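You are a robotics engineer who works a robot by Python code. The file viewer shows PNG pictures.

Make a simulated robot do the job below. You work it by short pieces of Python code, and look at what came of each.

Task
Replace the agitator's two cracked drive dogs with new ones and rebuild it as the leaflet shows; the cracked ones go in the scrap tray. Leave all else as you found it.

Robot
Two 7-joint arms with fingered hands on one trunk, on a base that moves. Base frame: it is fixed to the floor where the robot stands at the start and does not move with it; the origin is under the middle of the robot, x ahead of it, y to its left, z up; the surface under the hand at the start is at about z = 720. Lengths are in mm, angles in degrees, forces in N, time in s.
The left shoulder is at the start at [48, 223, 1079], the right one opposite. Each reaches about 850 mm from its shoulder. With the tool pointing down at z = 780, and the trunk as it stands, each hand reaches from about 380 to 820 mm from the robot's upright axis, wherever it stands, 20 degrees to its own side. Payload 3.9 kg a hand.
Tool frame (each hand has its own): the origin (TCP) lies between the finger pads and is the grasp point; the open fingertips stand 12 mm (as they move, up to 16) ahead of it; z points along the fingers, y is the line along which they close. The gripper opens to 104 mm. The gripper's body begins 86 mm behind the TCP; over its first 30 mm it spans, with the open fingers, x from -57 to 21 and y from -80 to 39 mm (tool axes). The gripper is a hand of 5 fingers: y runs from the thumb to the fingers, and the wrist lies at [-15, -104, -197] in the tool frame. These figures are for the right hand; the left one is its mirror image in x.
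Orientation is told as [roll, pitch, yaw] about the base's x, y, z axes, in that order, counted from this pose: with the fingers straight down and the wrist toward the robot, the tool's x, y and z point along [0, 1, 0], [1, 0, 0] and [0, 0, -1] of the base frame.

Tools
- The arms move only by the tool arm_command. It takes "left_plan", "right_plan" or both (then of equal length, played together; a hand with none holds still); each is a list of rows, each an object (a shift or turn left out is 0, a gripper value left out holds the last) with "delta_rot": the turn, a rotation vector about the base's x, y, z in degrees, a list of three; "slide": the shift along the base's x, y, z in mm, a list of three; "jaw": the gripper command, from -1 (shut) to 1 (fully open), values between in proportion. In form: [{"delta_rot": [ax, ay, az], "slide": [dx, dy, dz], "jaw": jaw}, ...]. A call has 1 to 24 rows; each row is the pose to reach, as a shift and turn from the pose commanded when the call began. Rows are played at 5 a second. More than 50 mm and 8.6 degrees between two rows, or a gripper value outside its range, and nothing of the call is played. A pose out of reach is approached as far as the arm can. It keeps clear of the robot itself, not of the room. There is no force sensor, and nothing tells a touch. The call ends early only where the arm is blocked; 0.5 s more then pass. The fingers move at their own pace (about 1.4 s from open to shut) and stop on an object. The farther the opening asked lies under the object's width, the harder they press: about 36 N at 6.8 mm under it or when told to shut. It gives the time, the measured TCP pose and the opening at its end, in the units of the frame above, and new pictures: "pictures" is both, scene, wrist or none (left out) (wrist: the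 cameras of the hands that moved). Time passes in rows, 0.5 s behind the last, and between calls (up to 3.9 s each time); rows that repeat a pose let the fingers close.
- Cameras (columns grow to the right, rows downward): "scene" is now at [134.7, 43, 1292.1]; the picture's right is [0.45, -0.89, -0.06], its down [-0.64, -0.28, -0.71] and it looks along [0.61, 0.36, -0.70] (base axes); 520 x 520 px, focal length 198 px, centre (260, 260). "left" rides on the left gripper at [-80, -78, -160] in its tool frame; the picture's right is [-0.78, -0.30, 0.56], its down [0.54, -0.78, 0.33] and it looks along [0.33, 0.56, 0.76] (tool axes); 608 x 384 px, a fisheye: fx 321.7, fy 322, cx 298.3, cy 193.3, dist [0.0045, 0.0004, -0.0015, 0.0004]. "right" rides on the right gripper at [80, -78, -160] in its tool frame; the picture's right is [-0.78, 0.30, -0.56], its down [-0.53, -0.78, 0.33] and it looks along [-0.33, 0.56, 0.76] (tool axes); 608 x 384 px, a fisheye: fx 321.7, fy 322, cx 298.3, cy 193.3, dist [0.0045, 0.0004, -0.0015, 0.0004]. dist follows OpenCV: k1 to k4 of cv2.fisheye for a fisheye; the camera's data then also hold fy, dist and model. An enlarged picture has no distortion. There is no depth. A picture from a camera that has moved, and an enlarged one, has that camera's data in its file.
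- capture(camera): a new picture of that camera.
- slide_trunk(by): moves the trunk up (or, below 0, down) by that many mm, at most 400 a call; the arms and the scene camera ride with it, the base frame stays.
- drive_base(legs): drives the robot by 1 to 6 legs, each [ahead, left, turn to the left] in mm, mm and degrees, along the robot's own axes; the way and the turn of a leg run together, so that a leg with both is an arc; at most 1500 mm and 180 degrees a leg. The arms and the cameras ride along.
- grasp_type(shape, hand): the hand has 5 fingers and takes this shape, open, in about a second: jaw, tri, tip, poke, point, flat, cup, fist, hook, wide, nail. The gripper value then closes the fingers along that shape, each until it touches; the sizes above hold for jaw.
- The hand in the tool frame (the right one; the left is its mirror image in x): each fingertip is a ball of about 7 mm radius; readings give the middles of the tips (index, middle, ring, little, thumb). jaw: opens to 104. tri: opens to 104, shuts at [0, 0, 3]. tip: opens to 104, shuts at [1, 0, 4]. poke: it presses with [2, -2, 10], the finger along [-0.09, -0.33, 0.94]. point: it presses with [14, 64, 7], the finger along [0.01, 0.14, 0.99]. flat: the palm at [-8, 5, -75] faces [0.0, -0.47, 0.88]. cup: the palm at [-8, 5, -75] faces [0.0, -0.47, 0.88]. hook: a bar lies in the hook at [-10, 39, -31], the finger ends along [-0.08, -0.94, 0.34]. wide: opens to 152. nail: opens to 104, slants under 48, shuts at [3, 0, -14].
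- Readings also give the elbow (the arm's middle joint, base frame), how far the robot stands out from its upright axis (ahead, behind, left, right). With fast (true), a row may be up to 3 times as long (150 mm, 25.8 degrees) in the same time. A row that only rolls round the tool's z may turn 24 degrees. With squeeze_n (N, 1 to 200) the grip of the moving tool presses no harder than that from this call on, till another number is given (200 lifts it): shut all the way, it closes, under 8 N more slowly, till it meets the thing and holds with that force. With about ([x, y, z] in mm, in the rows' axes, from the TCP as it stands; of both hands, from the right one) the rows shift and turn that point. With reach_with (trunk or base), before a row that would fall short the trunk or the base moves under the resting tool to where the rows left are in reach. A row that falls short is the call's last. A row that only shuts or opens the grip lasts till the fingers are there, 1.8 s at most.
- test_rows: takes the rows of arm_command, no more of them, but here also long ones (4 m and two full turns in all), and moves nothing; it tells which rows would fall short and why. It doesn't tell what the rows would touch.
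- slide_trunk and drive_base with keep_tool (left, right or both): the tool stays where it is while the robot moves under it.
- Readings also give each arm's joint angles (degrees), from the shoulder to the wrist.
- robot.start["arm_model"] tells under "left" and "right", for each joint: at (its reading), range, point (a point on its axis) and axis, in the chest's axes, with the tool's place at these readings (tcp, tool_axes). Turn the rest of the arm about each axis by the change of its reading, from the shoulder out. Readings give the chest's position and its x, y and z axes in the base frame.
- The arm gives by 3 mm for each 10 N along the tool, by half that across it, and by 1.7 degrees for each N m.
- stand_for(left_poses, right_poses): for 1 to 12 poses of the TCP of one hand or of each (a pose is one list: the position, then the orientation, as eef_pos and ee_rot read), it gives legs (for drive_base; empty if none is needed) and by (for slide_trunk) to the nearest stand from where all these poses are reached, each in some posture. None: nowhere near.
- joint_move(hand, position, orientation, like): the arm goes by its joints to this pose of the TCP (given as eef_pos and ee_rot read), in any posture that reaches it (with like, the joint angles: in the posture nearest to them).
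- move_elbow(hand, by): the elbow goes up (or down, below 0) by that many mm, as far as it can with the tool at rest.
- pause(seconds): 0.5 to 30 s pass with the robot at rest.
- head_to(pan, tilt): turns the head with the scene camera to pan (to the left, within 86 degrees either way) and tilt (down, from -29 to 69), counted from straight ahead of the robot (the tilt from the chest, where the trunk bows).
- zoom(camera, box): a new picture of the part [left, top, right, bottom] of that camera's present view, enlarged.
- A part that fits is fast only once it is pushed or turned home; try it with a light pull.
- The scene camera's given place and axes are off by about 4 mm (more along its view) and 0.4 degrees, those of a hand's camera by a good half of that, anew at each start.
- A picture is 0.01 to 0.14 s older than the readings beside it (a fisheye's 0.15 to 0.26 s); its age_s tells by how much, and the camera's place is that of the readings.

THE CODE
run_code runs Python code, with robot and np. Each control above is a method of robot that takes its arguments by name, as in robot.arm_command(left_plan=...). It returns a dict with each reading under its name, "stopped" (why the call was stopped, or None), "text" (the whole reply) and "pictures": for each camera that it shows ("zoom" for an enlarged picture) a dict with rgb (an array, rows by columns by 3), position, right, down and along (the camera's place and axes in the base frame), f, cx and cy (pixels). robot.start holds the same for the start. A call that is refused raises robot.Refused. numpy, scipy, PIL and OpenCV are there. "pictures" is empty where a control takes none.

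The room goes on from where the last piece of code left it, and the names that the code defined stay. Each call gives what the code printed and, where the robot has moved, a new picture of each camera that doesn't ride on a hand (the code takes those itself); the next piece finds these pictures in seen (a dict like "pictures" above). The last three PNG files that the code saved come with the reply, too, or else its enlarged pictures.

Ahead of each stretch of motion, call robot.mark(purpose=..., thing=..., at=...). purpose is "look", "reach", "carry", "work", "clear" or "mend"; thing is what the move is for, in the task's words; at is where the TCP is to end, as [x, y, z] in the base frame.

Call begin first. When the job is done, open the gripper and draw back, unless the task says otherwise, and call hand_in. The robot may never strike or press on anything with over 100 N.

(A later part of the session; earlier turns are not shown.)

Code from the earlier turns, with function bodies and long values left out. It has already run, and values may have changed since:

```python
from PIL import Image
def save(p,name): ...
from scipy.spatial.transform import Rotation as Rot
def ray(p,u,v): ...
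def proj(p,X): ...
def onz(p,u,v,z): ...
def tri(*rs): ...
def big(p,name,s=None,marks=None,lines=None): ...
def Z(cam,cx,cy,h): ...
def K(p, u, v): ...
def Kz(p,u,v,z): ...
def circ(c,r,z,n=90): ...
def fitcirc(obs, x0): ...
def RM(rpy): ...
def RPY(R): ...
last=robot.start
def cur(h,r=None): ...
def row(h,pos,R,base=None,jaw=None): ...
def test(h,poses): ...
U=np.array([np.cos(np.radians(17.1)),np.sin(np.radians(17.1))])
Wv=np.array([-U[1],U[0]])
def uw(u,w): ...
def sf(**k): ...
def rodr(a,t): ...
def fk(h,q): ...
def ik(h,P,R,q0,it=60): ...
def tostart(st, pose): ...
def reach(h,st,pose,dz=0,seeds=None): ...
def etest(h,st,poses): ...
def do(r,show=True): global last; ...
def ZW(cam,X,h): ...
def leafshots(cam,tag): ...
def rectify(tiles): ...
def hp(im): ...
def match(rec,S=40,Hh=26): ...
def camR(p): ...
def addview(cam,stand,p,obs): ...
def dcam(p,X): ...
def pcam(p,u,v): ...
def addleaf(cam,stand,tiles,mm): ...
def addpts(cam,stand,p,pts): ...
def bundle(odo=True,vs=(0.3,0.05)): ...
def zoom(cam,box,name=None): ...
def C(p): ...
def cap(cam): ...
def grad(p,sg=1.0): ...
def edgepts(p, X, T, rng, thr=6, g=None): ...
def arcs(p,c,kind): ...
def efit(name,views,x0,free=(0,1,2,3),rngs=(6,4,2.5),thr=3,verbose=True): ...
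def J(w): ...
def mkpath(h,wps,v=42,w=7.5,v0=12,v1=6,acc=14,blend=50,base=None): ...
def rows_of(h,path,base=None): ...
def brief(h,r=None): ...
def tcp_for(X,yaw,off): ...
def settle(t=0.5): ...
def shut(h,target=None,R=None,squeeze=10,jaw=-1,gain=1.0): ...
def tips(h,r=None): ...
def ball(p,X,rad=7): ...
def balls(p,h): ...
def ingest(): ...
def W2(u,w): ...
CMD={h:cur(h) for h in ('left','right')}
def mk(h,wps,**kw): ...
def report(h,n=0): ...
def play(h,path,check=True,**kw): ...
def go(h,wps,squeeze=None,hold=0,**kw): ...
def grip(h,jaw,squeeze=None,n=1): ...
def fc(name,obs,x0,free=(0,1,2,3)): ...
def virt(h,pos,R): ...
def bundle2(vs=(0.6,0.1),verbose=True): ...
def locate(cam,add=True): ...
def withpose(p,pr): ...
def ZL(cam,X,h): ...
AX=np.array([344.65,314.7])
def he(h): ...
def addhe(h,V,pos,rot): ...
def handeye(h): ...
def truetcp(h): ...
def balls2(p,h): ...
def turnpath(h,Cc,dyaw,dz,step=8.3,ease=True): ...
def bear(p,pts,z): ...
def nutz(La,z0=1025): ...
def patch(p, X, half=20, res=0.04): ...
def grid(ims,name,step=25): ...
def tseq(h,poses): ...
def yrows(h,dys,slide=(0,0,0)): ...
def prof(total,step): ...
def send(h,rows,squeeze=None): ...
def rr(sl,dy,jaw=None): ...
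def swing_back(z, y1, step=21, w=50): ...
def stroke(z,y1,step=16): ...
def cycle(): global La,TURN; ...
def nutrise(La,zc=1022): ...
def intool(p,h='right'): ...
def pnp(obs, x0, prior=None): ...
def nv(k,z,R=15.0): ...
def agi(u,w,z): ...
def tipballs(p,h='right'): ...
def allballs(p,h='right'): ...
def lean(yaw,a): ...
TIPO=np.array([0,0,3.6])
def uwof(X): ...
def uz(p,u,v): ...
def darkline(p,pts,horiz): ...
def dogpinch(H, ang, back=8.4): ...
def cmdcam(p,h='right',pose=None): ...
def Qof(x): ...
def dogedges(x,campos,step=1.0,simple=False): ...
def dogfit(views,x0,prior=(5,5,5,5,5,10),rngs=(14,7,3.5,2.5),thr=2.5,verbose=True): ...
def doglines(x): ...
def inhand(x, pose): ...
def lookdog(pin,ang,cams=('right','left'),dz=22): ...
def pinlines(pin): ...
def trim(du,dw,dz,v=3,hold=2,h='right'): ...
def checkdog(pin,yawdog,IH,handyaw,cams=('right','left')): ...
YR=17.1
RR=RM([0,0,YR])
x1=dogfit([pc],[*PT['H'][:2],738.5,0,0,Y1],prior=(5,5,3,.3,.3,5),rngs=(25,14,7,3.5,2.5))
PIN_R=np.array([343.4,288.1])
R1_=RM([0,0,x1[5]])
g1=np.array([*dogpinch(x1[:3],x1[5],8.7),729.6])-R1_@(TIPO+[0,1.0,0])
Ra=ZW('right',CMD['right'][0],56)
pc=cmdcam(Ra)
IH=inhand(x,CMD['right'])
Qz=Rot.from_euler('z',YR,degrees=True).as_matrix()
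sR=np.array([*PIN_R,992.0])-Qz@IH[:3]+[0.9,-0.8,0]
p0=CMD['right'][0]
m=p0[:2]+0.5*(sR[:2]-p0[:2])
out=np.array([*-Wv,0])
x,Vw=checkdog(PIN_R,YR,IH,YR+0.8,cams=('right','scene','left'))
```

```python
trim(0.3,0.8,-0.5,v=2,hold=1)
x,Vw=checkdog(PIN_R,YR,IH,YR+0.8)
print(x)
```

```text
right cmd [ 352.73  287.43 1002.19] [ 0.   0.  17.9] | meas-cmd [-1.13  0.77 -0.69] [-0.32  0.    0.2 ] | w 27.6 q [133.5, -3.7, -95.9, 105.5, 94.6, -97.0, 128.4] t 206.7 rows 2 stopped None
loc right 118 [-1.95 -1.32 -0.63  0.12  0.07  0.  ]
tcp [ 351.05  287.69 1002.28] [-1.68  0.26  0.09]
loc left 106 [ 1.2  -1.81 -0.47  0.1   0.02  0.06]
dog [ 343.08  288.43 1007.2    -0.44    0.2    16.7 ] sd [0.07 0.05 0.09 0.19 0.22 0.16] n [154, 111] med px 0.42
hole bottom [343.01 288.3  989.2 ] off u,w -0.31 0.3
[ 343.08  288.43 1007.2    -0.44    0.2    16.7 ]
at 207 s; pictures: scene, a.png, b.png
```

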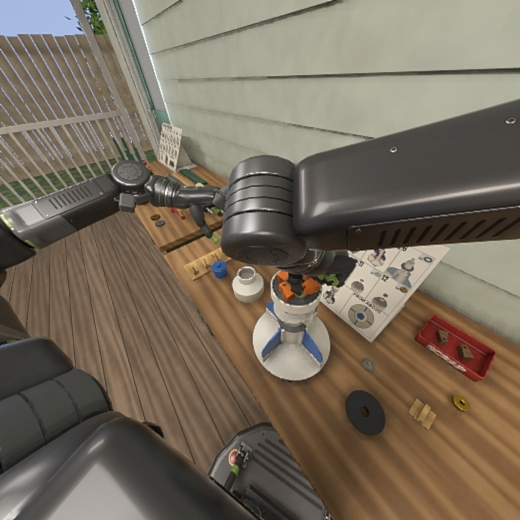

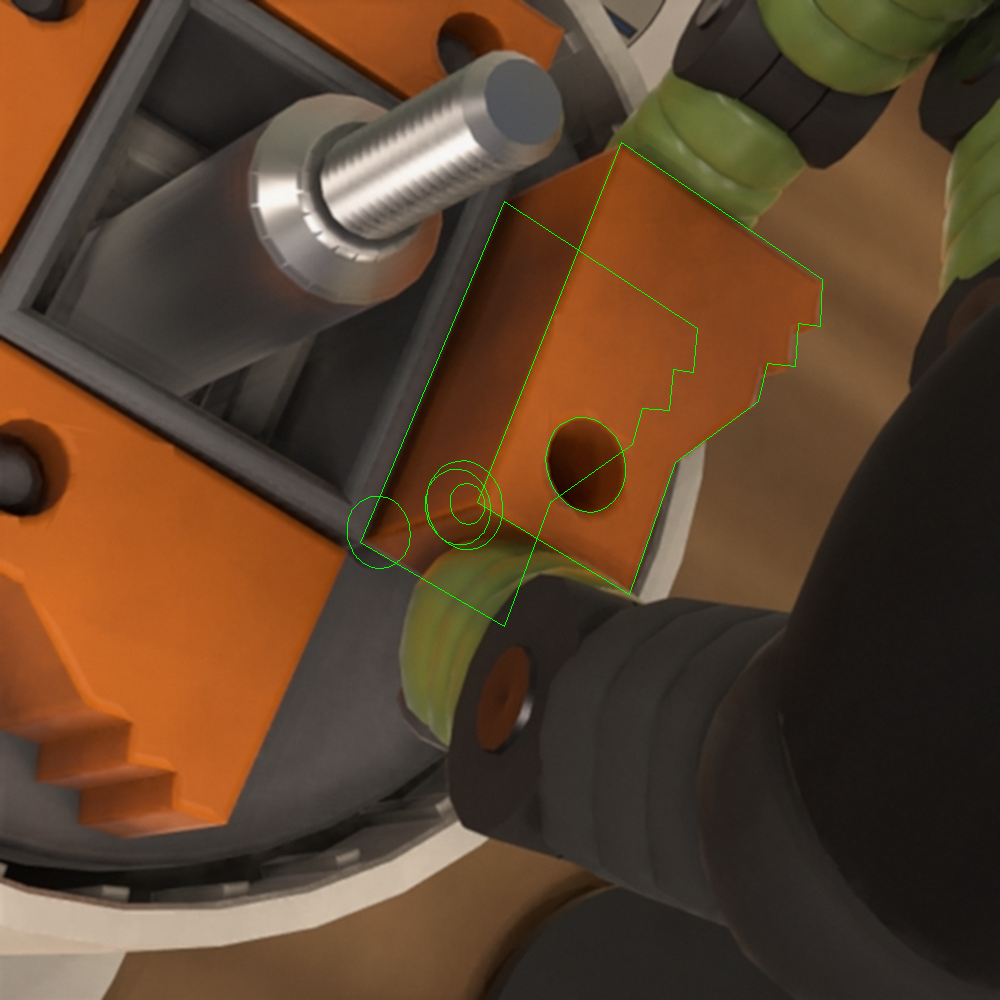

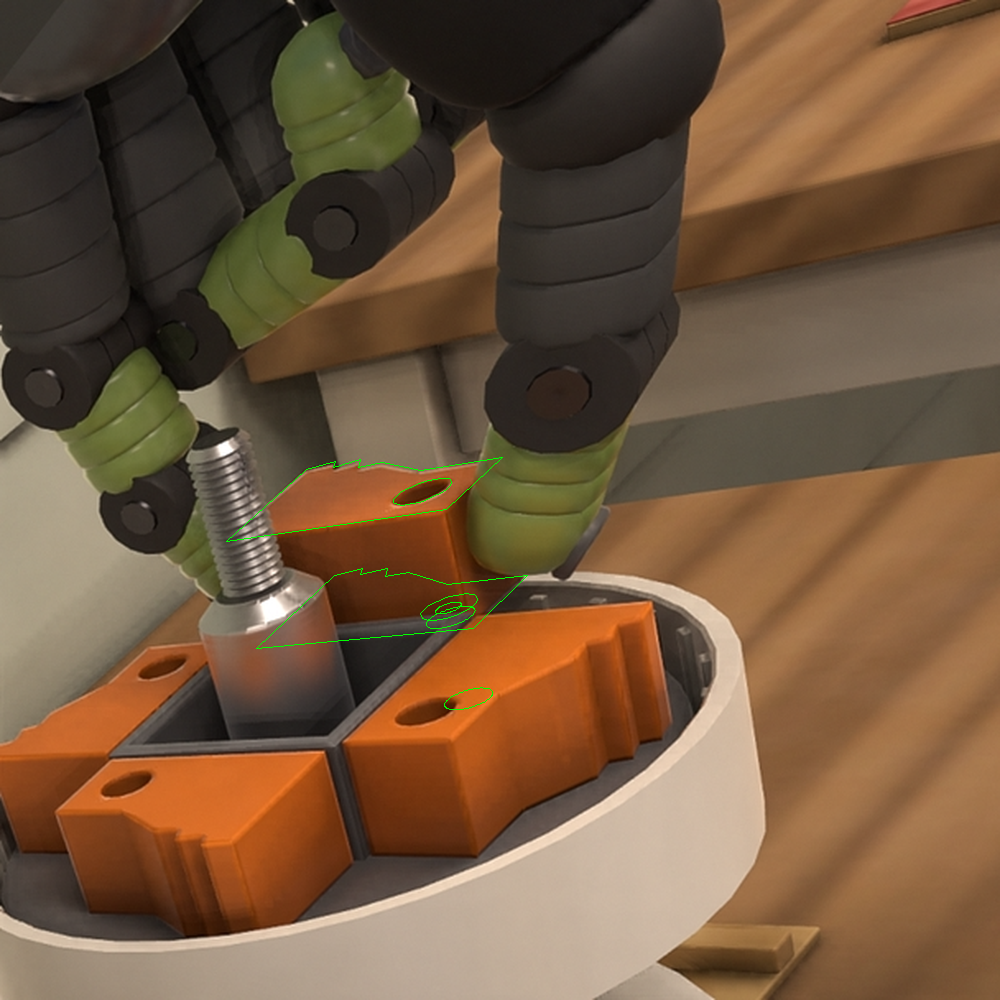

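```python
trim(0.1,-0.1,-15.0,v=3.5,hold=1)
x,Vw=checkdog(PIN_R,YR,IH,YR+0.8)
```

```text
right cmd [352.86 287.36 987.19] [ 0.   0.  17.9] | meas-cmd [-0.26  1.34  1.31] [-0.32  0.    0.2 ] | w 27.6 q [129.4, -3.9, -94.9, 106.4, 91.3, -99.2, 130.0] t 208.1 rows 6 stopped None
loc right 111 [-1.4  -0.29  0.88  0.16  0.12  0.02]
tcp [351.78 287.38 988.63] [-1.08  0.02  1.44]
loc left 106 [ 1.57 -1.52  0.22  0.13  0.05  0.11]
dog [344.01 287.41 993.61  -0.17   0.82  18.03] sd [0.07 0.06 0.09 0.33 0.24 0.21] n [115, 88] med px 0.44
hole bottom [343.75 287.36 975.61] off u,w 0.12 -0.81
at 208 s; pictures: scene, a.png, b.png
```

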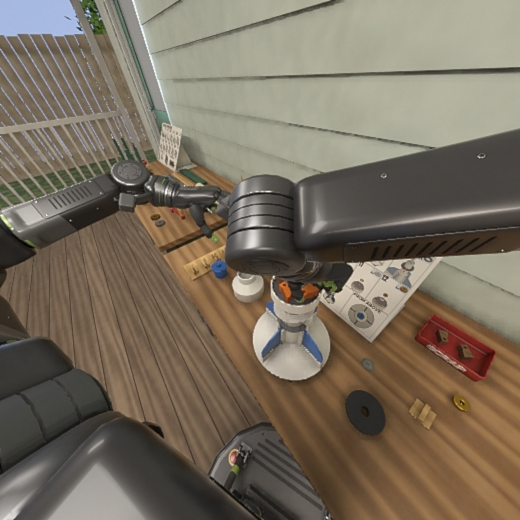

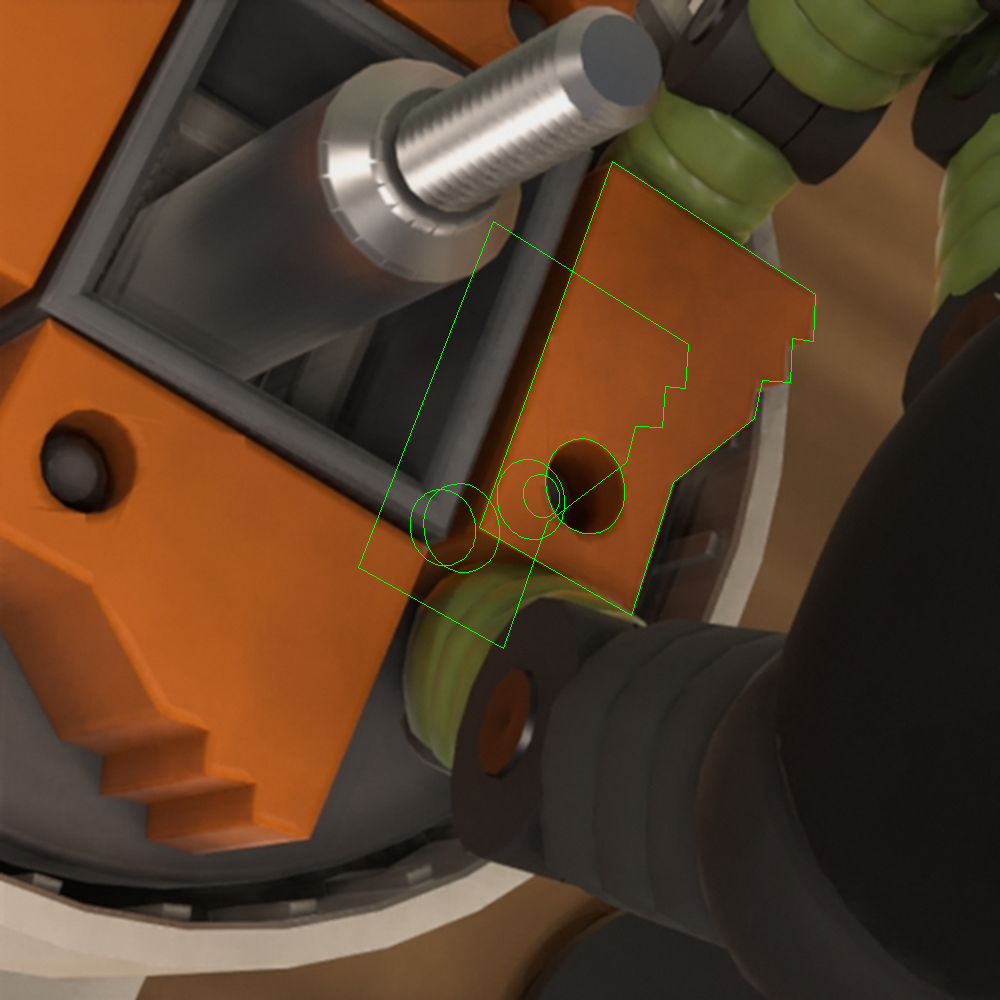

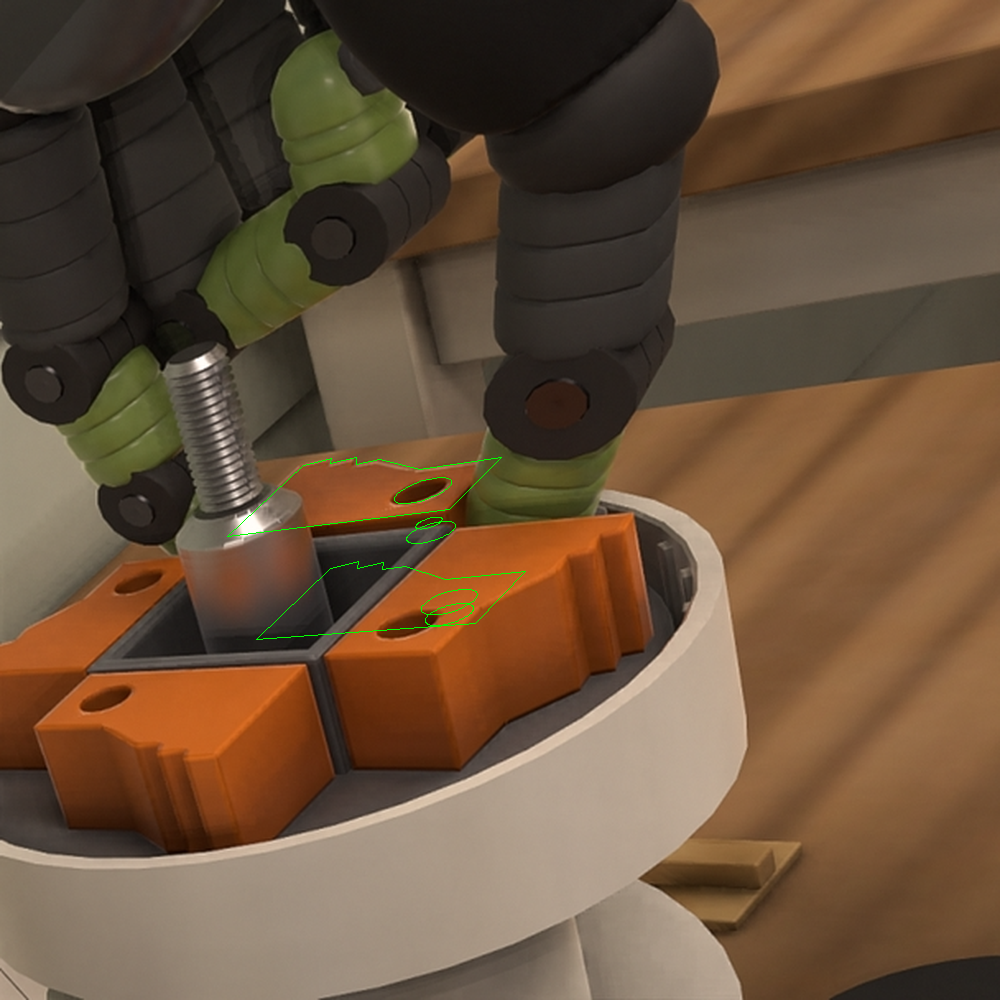

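```python
trim(0,0.2,-2.4,v=2,hold=1)
x,Vw=checkdog(PIN_R,YR,IH,YR+0.8)
```

```text
right cmd [352.8  287.55 984.79] [ 0.   0.  17.9] | meas-cmd [-0.7   0.55  1.71] [-0.19 -0.06  0.2 ] | w 27.7 q [129.4, -3.9, -95.0, 106.6, 91.1, -99.1, 130.3] t 209.1 rows 3 stopped None
loc right 110 [-1.13 -0.12  0.3   0.04  0.12 -0.07]
tcp [351.68 287.61 986.61] [-1.12  0.06  1.82]
loc left 106 [ 1.26 -0.76  0.07  0.12 -0.07 -0.01]
dog [344.2  287.25 991.61   0.77   0.49  18.3 ] sd [0.08 0.05 0.1  0.39 0.24 0.2 ] n [112, 90] med px 0.47
hole bottom [344.05 287.49 973.62] off u,w 0.44 -0.77
at 209 s; pictures: scene, a.png, b.png
```

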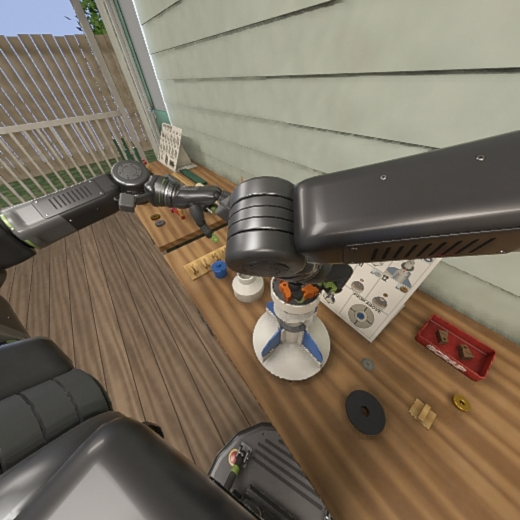

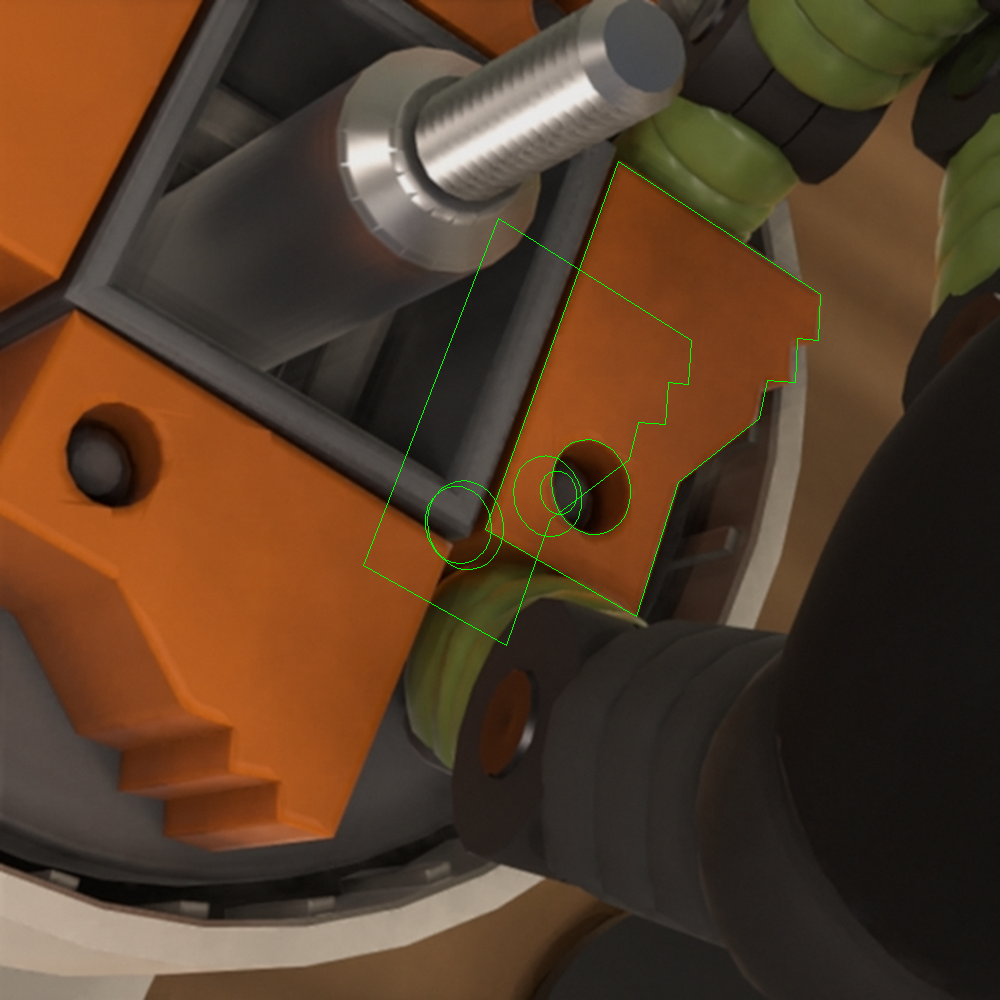

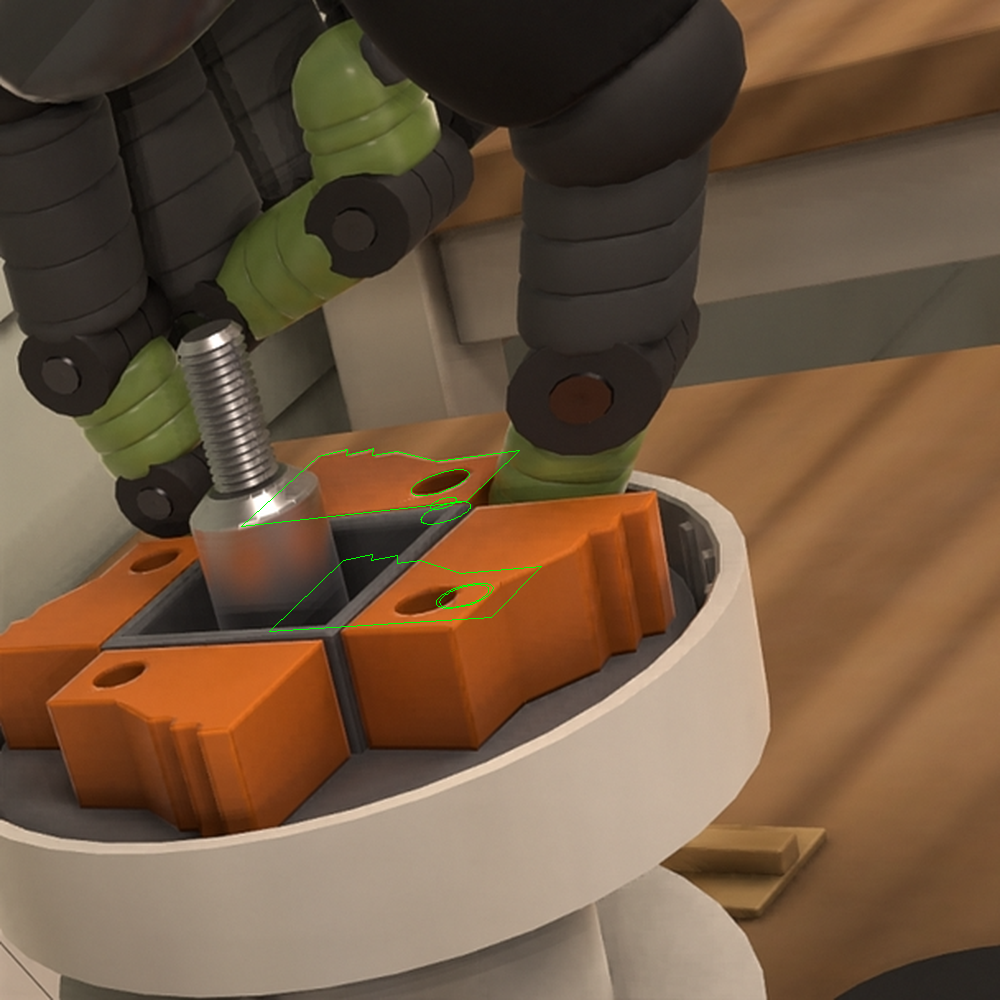

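```python
p0=CMD['right'][0].copy()
robot.mark(purpose='clear',thing='new drive dog (right)',at=[float(p0[0]),float(p0[1]),1065.0])
grip('right',J(41))
go('right',[dict(p=p0+[0,0,20],v=8),dict(p=[p0[0],p0[1],1065],v=22)],v0=4,hold=0)
pr=ZL('right',np.array([*AX,992]),75);big(pr,'a.png')
pl=ZL('left',np.array([*AX,992]),70);big(pl,'b.png')
```

```text
right cmd [352.8  287.55 984.79] [ 0.   0.  17.9] | meas-cmd [ 0.   -0.05 -0.49] [-0.32  0.    0.2 ] | w 42.5 q [129.2, -3.9, -95.2, 106.6, 91.0, -99.0, 130.3] t 210.7 rows 0 stopped None
  tips [[-0.7, 27.6, 4.0], [-9.0, -4.4, -47.7], [-25.0, -7.5, -56.6], [-36.7, -7.7, -62.7], [1.3, -27.4, 3.3]]
right cmd [ 352.8   287.55 1065.  ] [ 0.   0.  17.9] | meas-cmd [-0.1  -0.35 -0.7 ] [-0.32  0.    0.2 ] | w 41.4 q [138.5, -1.9, -91.0, 100.0, 99.2, -101.3, 121.2] t 212.3 rows 5 stopped None
loc right 133 [-2.46 -2.04 -1.69  0.06  0.14 -0.05]
loc left 106 [ 0.93 -1.03  0.09  0.13 -0.08 -0.01]
at 212 s; pictures: scene, a.png, b.png
```

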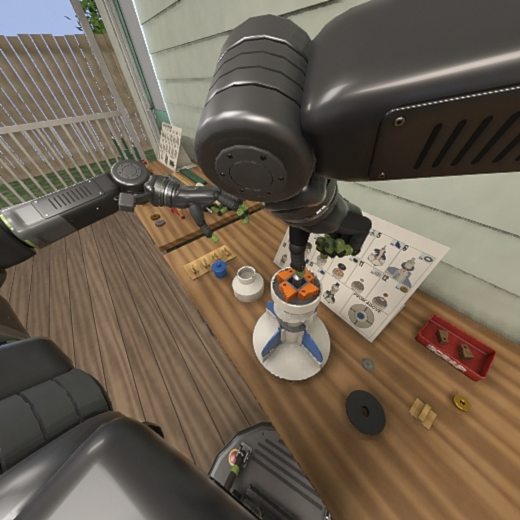

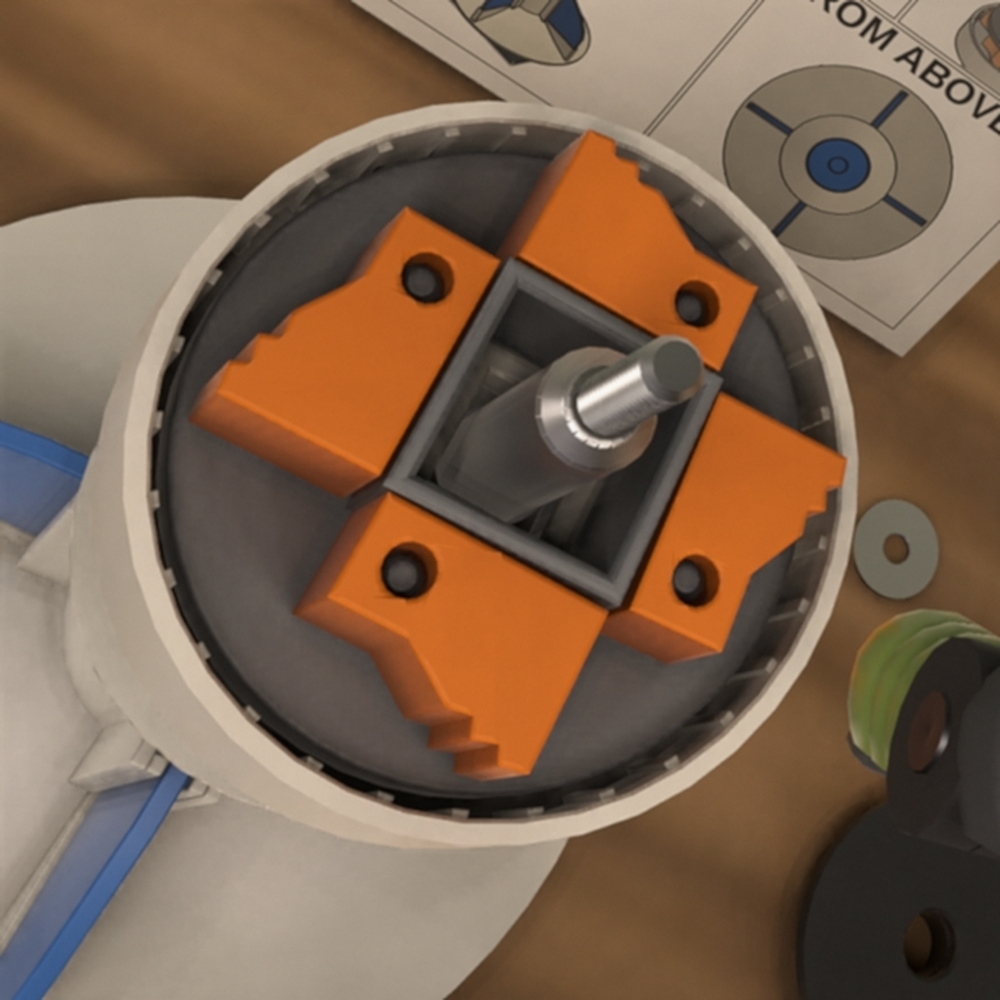

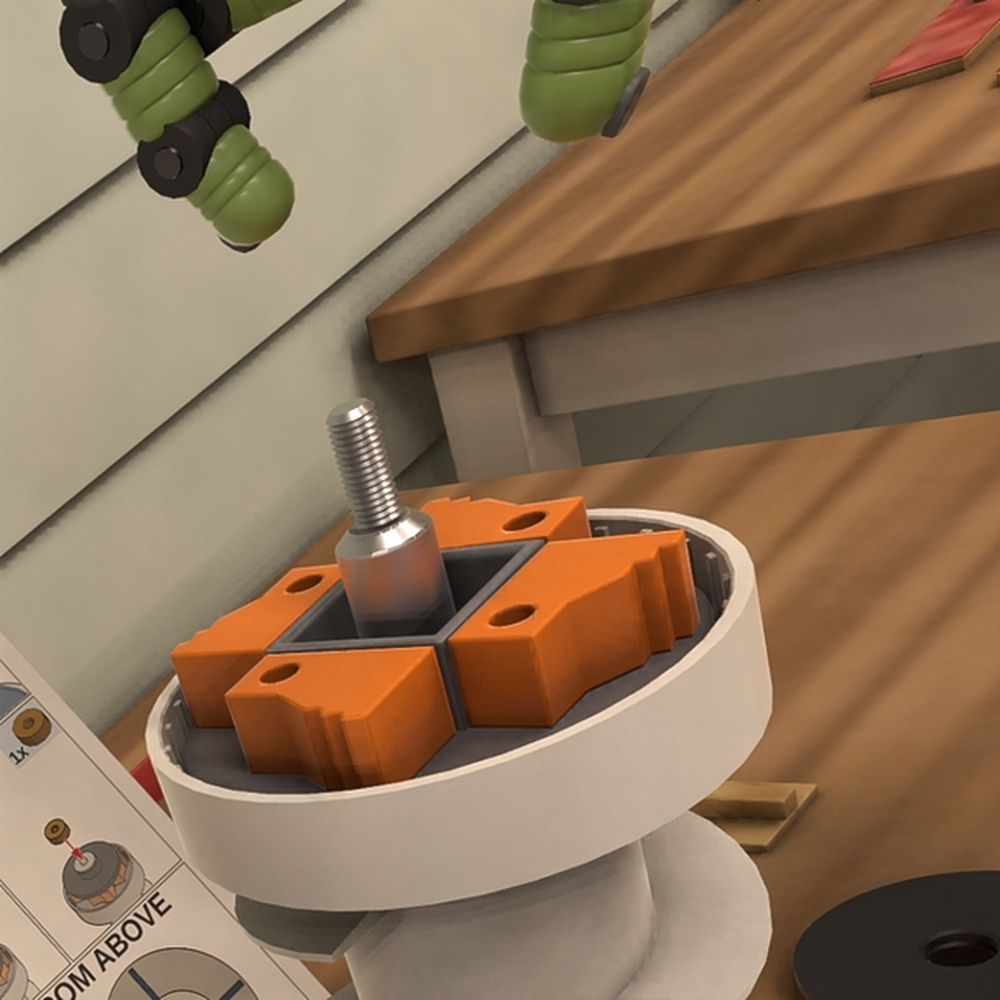

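```python
Xd=np.array([425,109,736.])
ds=ZL('scene',Xd,45);dr=ZL('right',Xd,50);dl=ZL('left',Xd,45)
for p,n in zip((ds,dr,dl),'abc'): big(p,n+'.png',lines=[circ(Xd,40,736.2)])
print(last['chest position'],last['text'][:1800])
```

```text
loc scene 68 [-0.15 -0.31 -0.44  0.02 -0.01 -0.03]
[137.8, -10.5, 1085.2] clock: 212.3
left_eef_pos: [266.7, 509.0, 1012.5]
left_ee_rot: [-11.8, -29.9, -12.0]
left_gripper_width: 76.0
left_shape: tri
left_fingertips: [[-9.2, 44.7, 4.2], [9.4, 45.2, 3.5], [25.1, -6.3, -55.5], [35.9, -8.8, -62.2], [-0.8, -46.2, 2.8]]
left_joint angles: [-33.5, 95.4, 45.7, 102.1, 153.6, -53.4, -56.1]
left_elbow: [-165.6, 447.6, 1105.5]
right_eef_pos: [352.7, 287.2, 1064.3]
right_ee_rot: [-0.3, 0.1, 18.1]
right_gripper_width: 41.4
right_shape: tip
right_fingertips: [[-0.7, 27.6, 4.0], [-8.2, -4.4, -47.4], [-24.6, -6.2, -56.1], [-36.7, -7.7, -62.7], [0.5, -29.4, 3.3]]
right_joint angles: [138.5, -1.9, -91.0, 100.0, 99.2, -101.3, 121.2]
right_elbow: [480.1, 34.0, 1295.1]
right joints allow a turn about the tool's z of: [50.0, -220.0]
trunk travel left (down, up): [-202.0, 189.0]
robot x, y, heading: [136.5, -17.8, 41.4]
stands out: [503.0, 414.0, 612.0, 277.0]
chest position: [137.8, -10.5, 1085.2]
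chest axes: [[0.7413, 0.6587, -0.129], [-0.6645, 0.7473, -0.0025], [0.0947, 0.0876, 0.9916]]
head pan, tilt: [27.3, 37.8]
at 212 s; pictures: a.png, b.png, c.png
```

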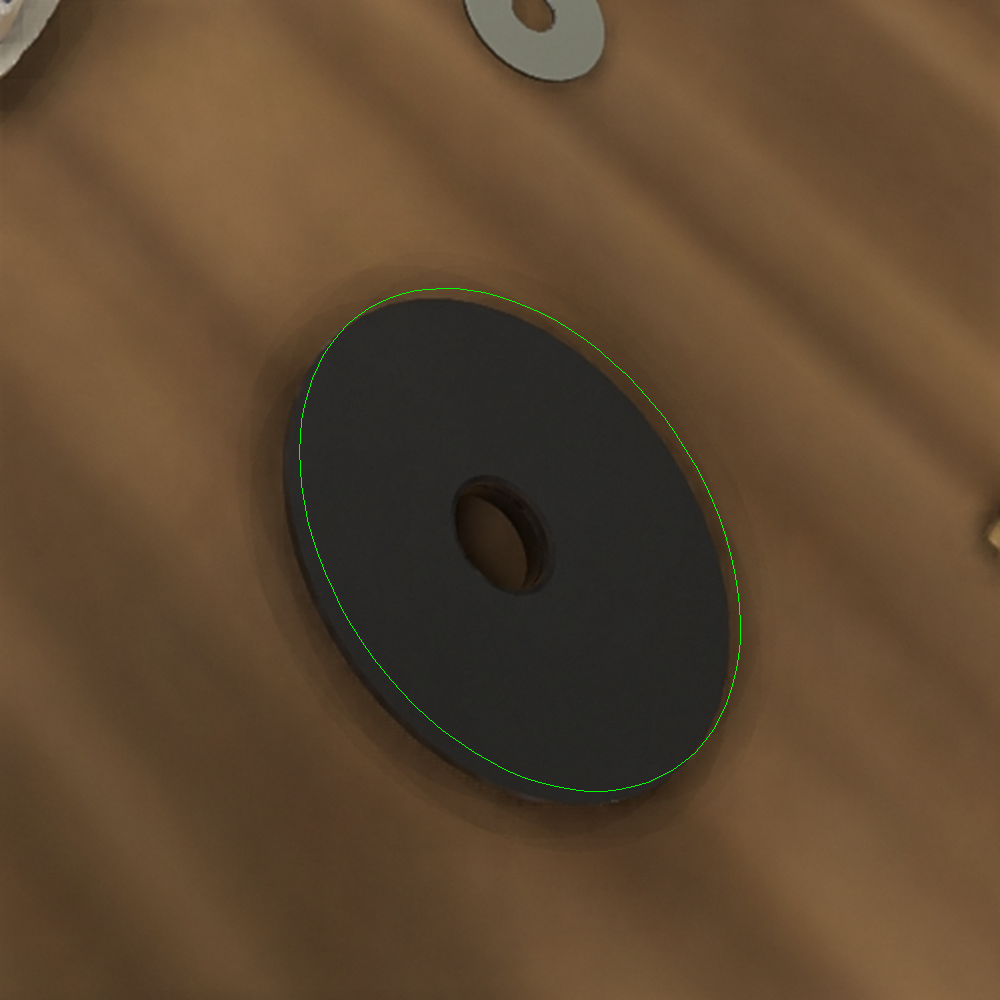

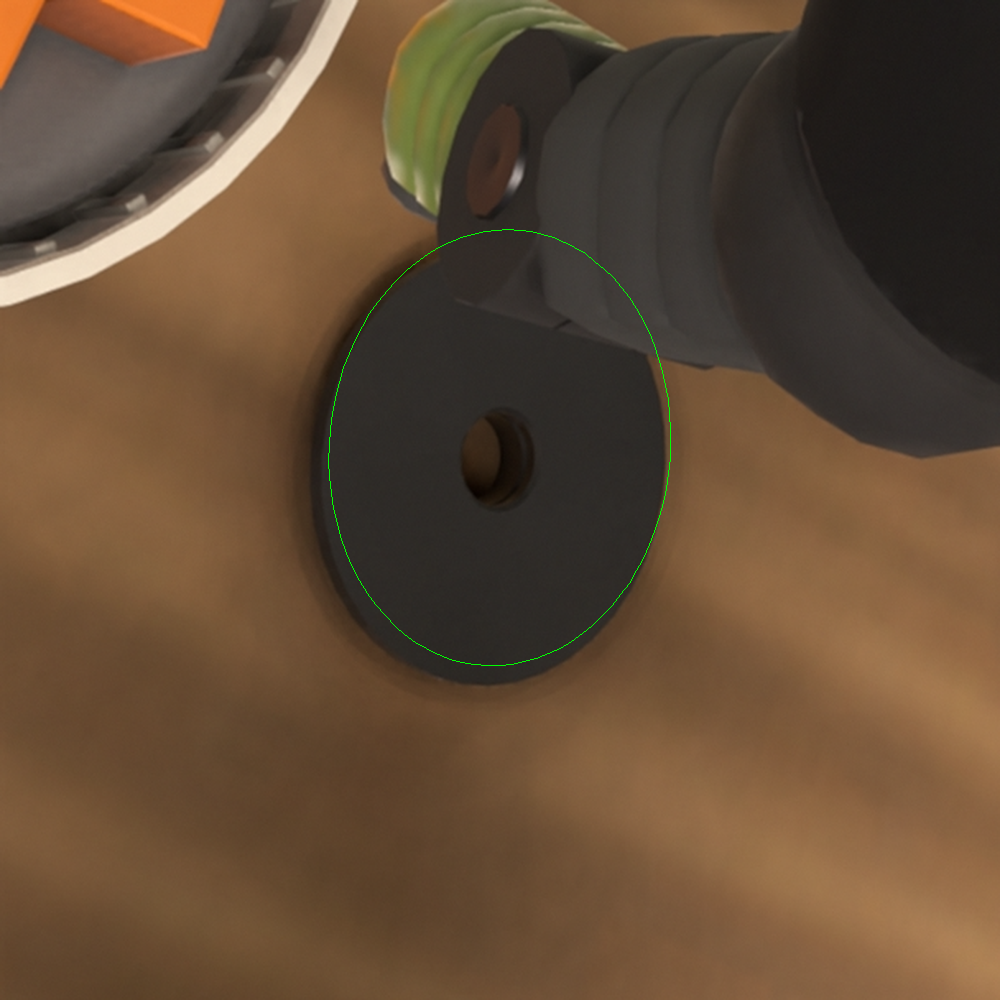

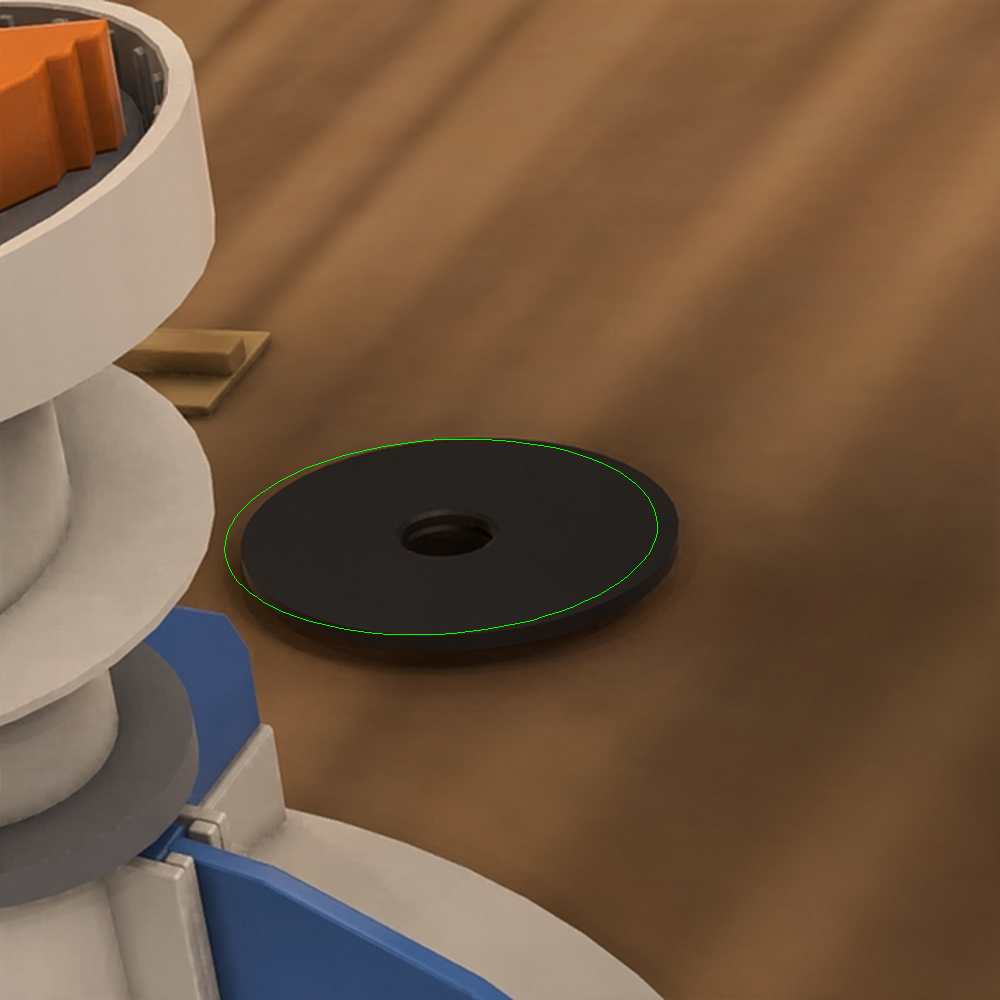

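```python
xd=efit('disc far',[(ds,'far'),(dl,'far'),(dr,[(180,260)])],[423,107,736,40],rngs=(8,4,2.5))
xd2=efit('disc near bottom',[(ds,'near'),(dl,'near'),(dr,'near')],[xd[0],xd[1],732,40],free=(2,),rngs=(4,2.5))
for p,n in zip((ds,dr,dl),'abc'): big(p,n+'.png',lines=[circ(xd,xd[3],xd[2]),circ(xd,xd[3],xd2[2]),circ(xd,9.5,xd[2])])
Xw=np.array([500,187,723.])
ws=ZL('scene',Xw,22);wr=ZL('right',Xw,26)
xw=efit('washer',[(ws,'all'),(wr,'all')],[500,187,722.5,15],rngs=(25,10,4,2.5))
```

```text
disc far [421.18 108.39 737.39  39.95] n [51, 51, 12] med px 0.02
disc near bottom [421.18 108.39 732.55  40.  ] n [46, 28, 34] med px 0.28
washer [502.66 184.35 723.08  14.98] n [120, 113] med px 0.24
at 212 s; pictures: a.png, b.png, c.png
```

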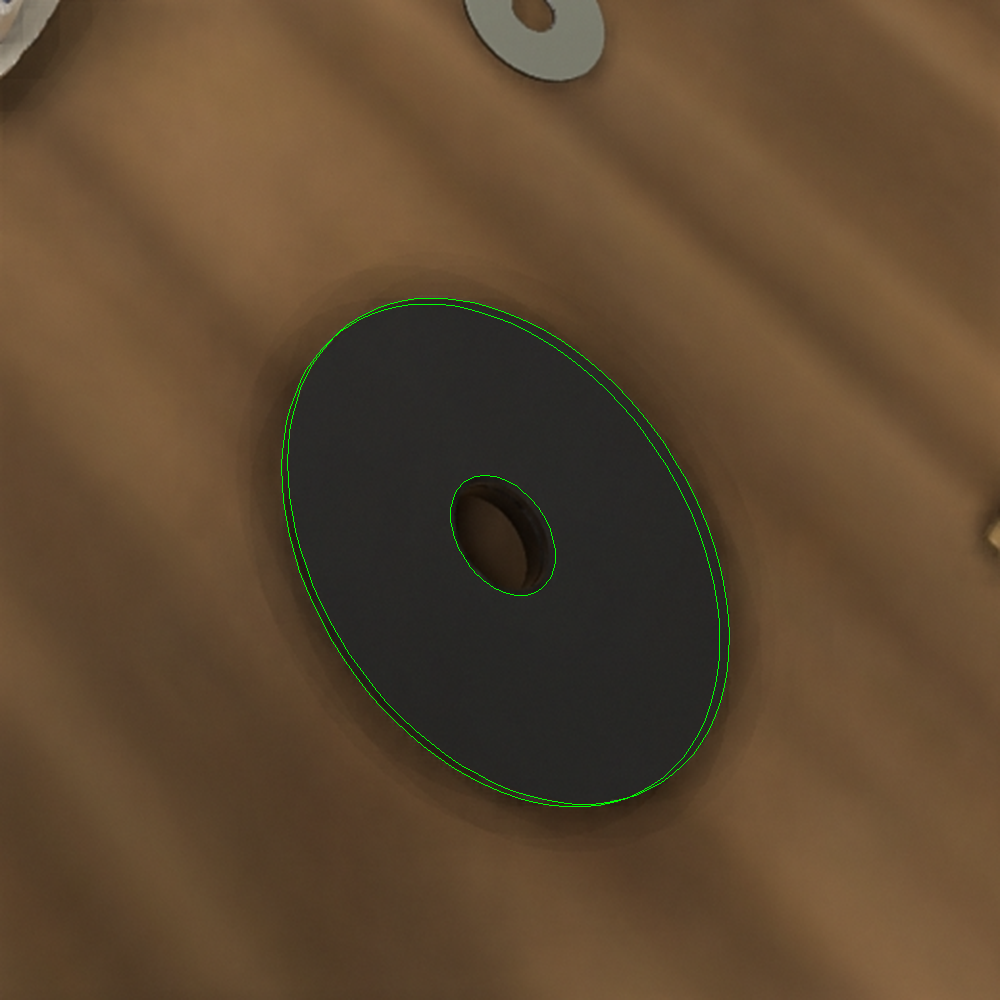

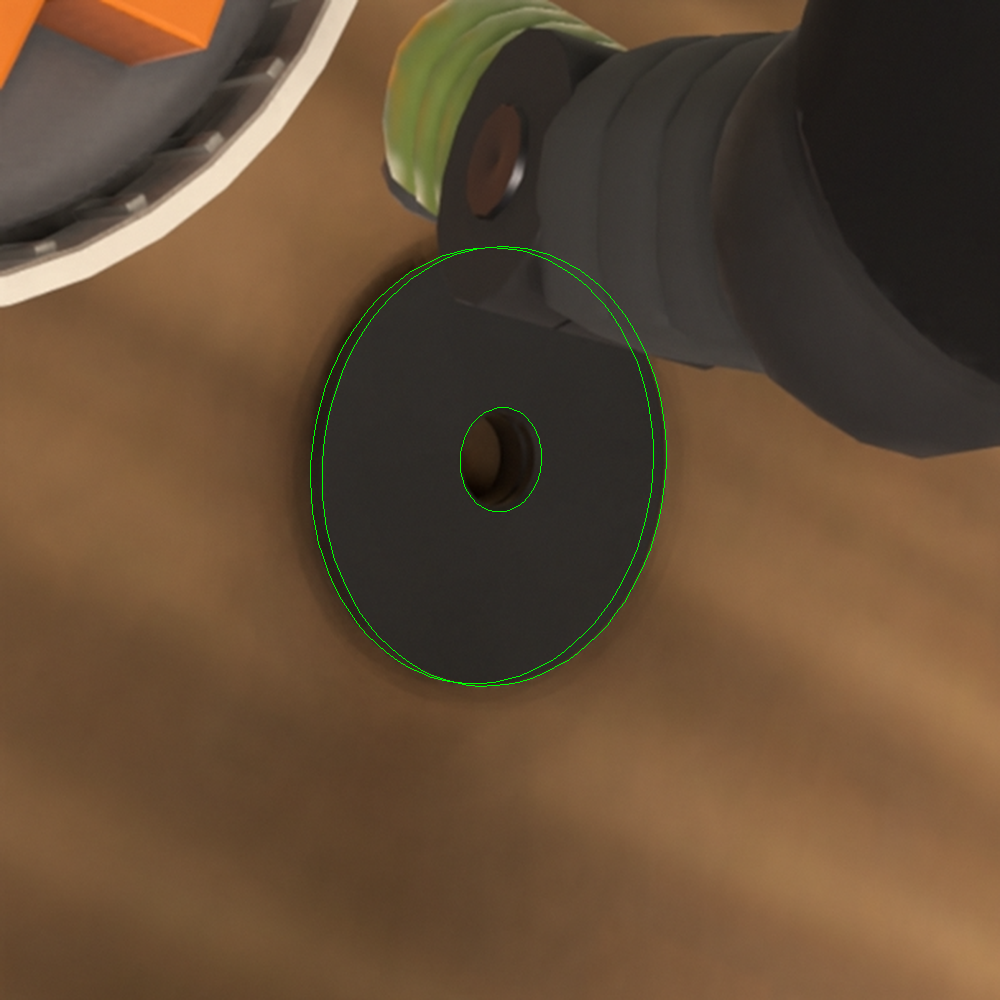

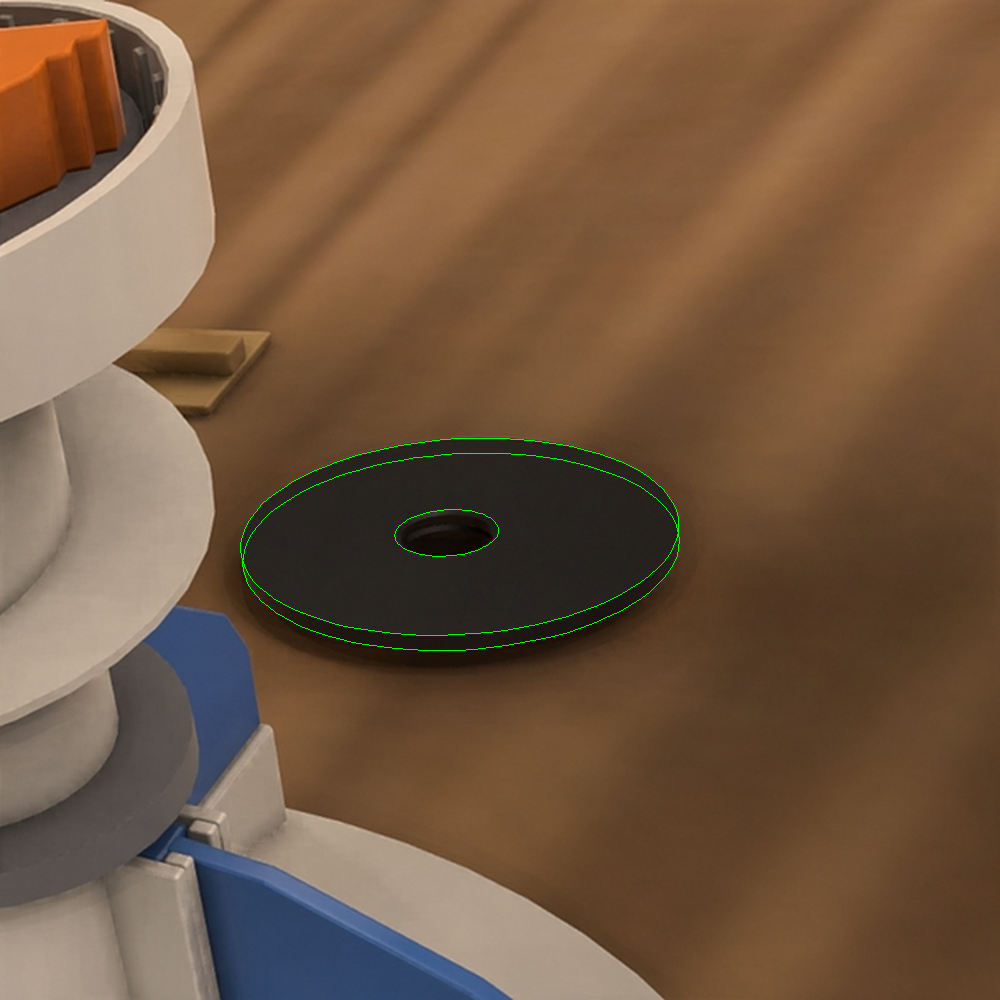

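```python
DISC=xd[:2].copy();WASH=xw[:2].copy()
P,R=truetcp('left');print(P,RPY(R))
def toolgrid(P,R,x=0,ys=range(-70,71,10),zs=range(-60,21,10)):
    L=[P+np.array([[x,y,min(zs)],[x,y,max(zs)]])@R.T for y in ys]+[P+np.array([[x,min(ys),z],[x,max(ys),z]])@R.T for z in zs]
    return L
a=ZL('scene',P+R@[0,0,-20],36);big(a,'a.png',lines=toolgrid(P,R,0))
b=ZL('right',P+R@[0,0,-20],90);big(b,'b.png')
c=cap('left');big(c,'c.png')
print(R.T@(a['position']-P),R.T@(b['position']-P))
```

```text
[ 267.18  506.93 1012.08] [-11.85 -30.02 -12.01]
[-443.18  159.93 -140.63] [-197.63  123.22 -136.1 ]
at 212 s; pictures: a.png, b.png, c.png
```

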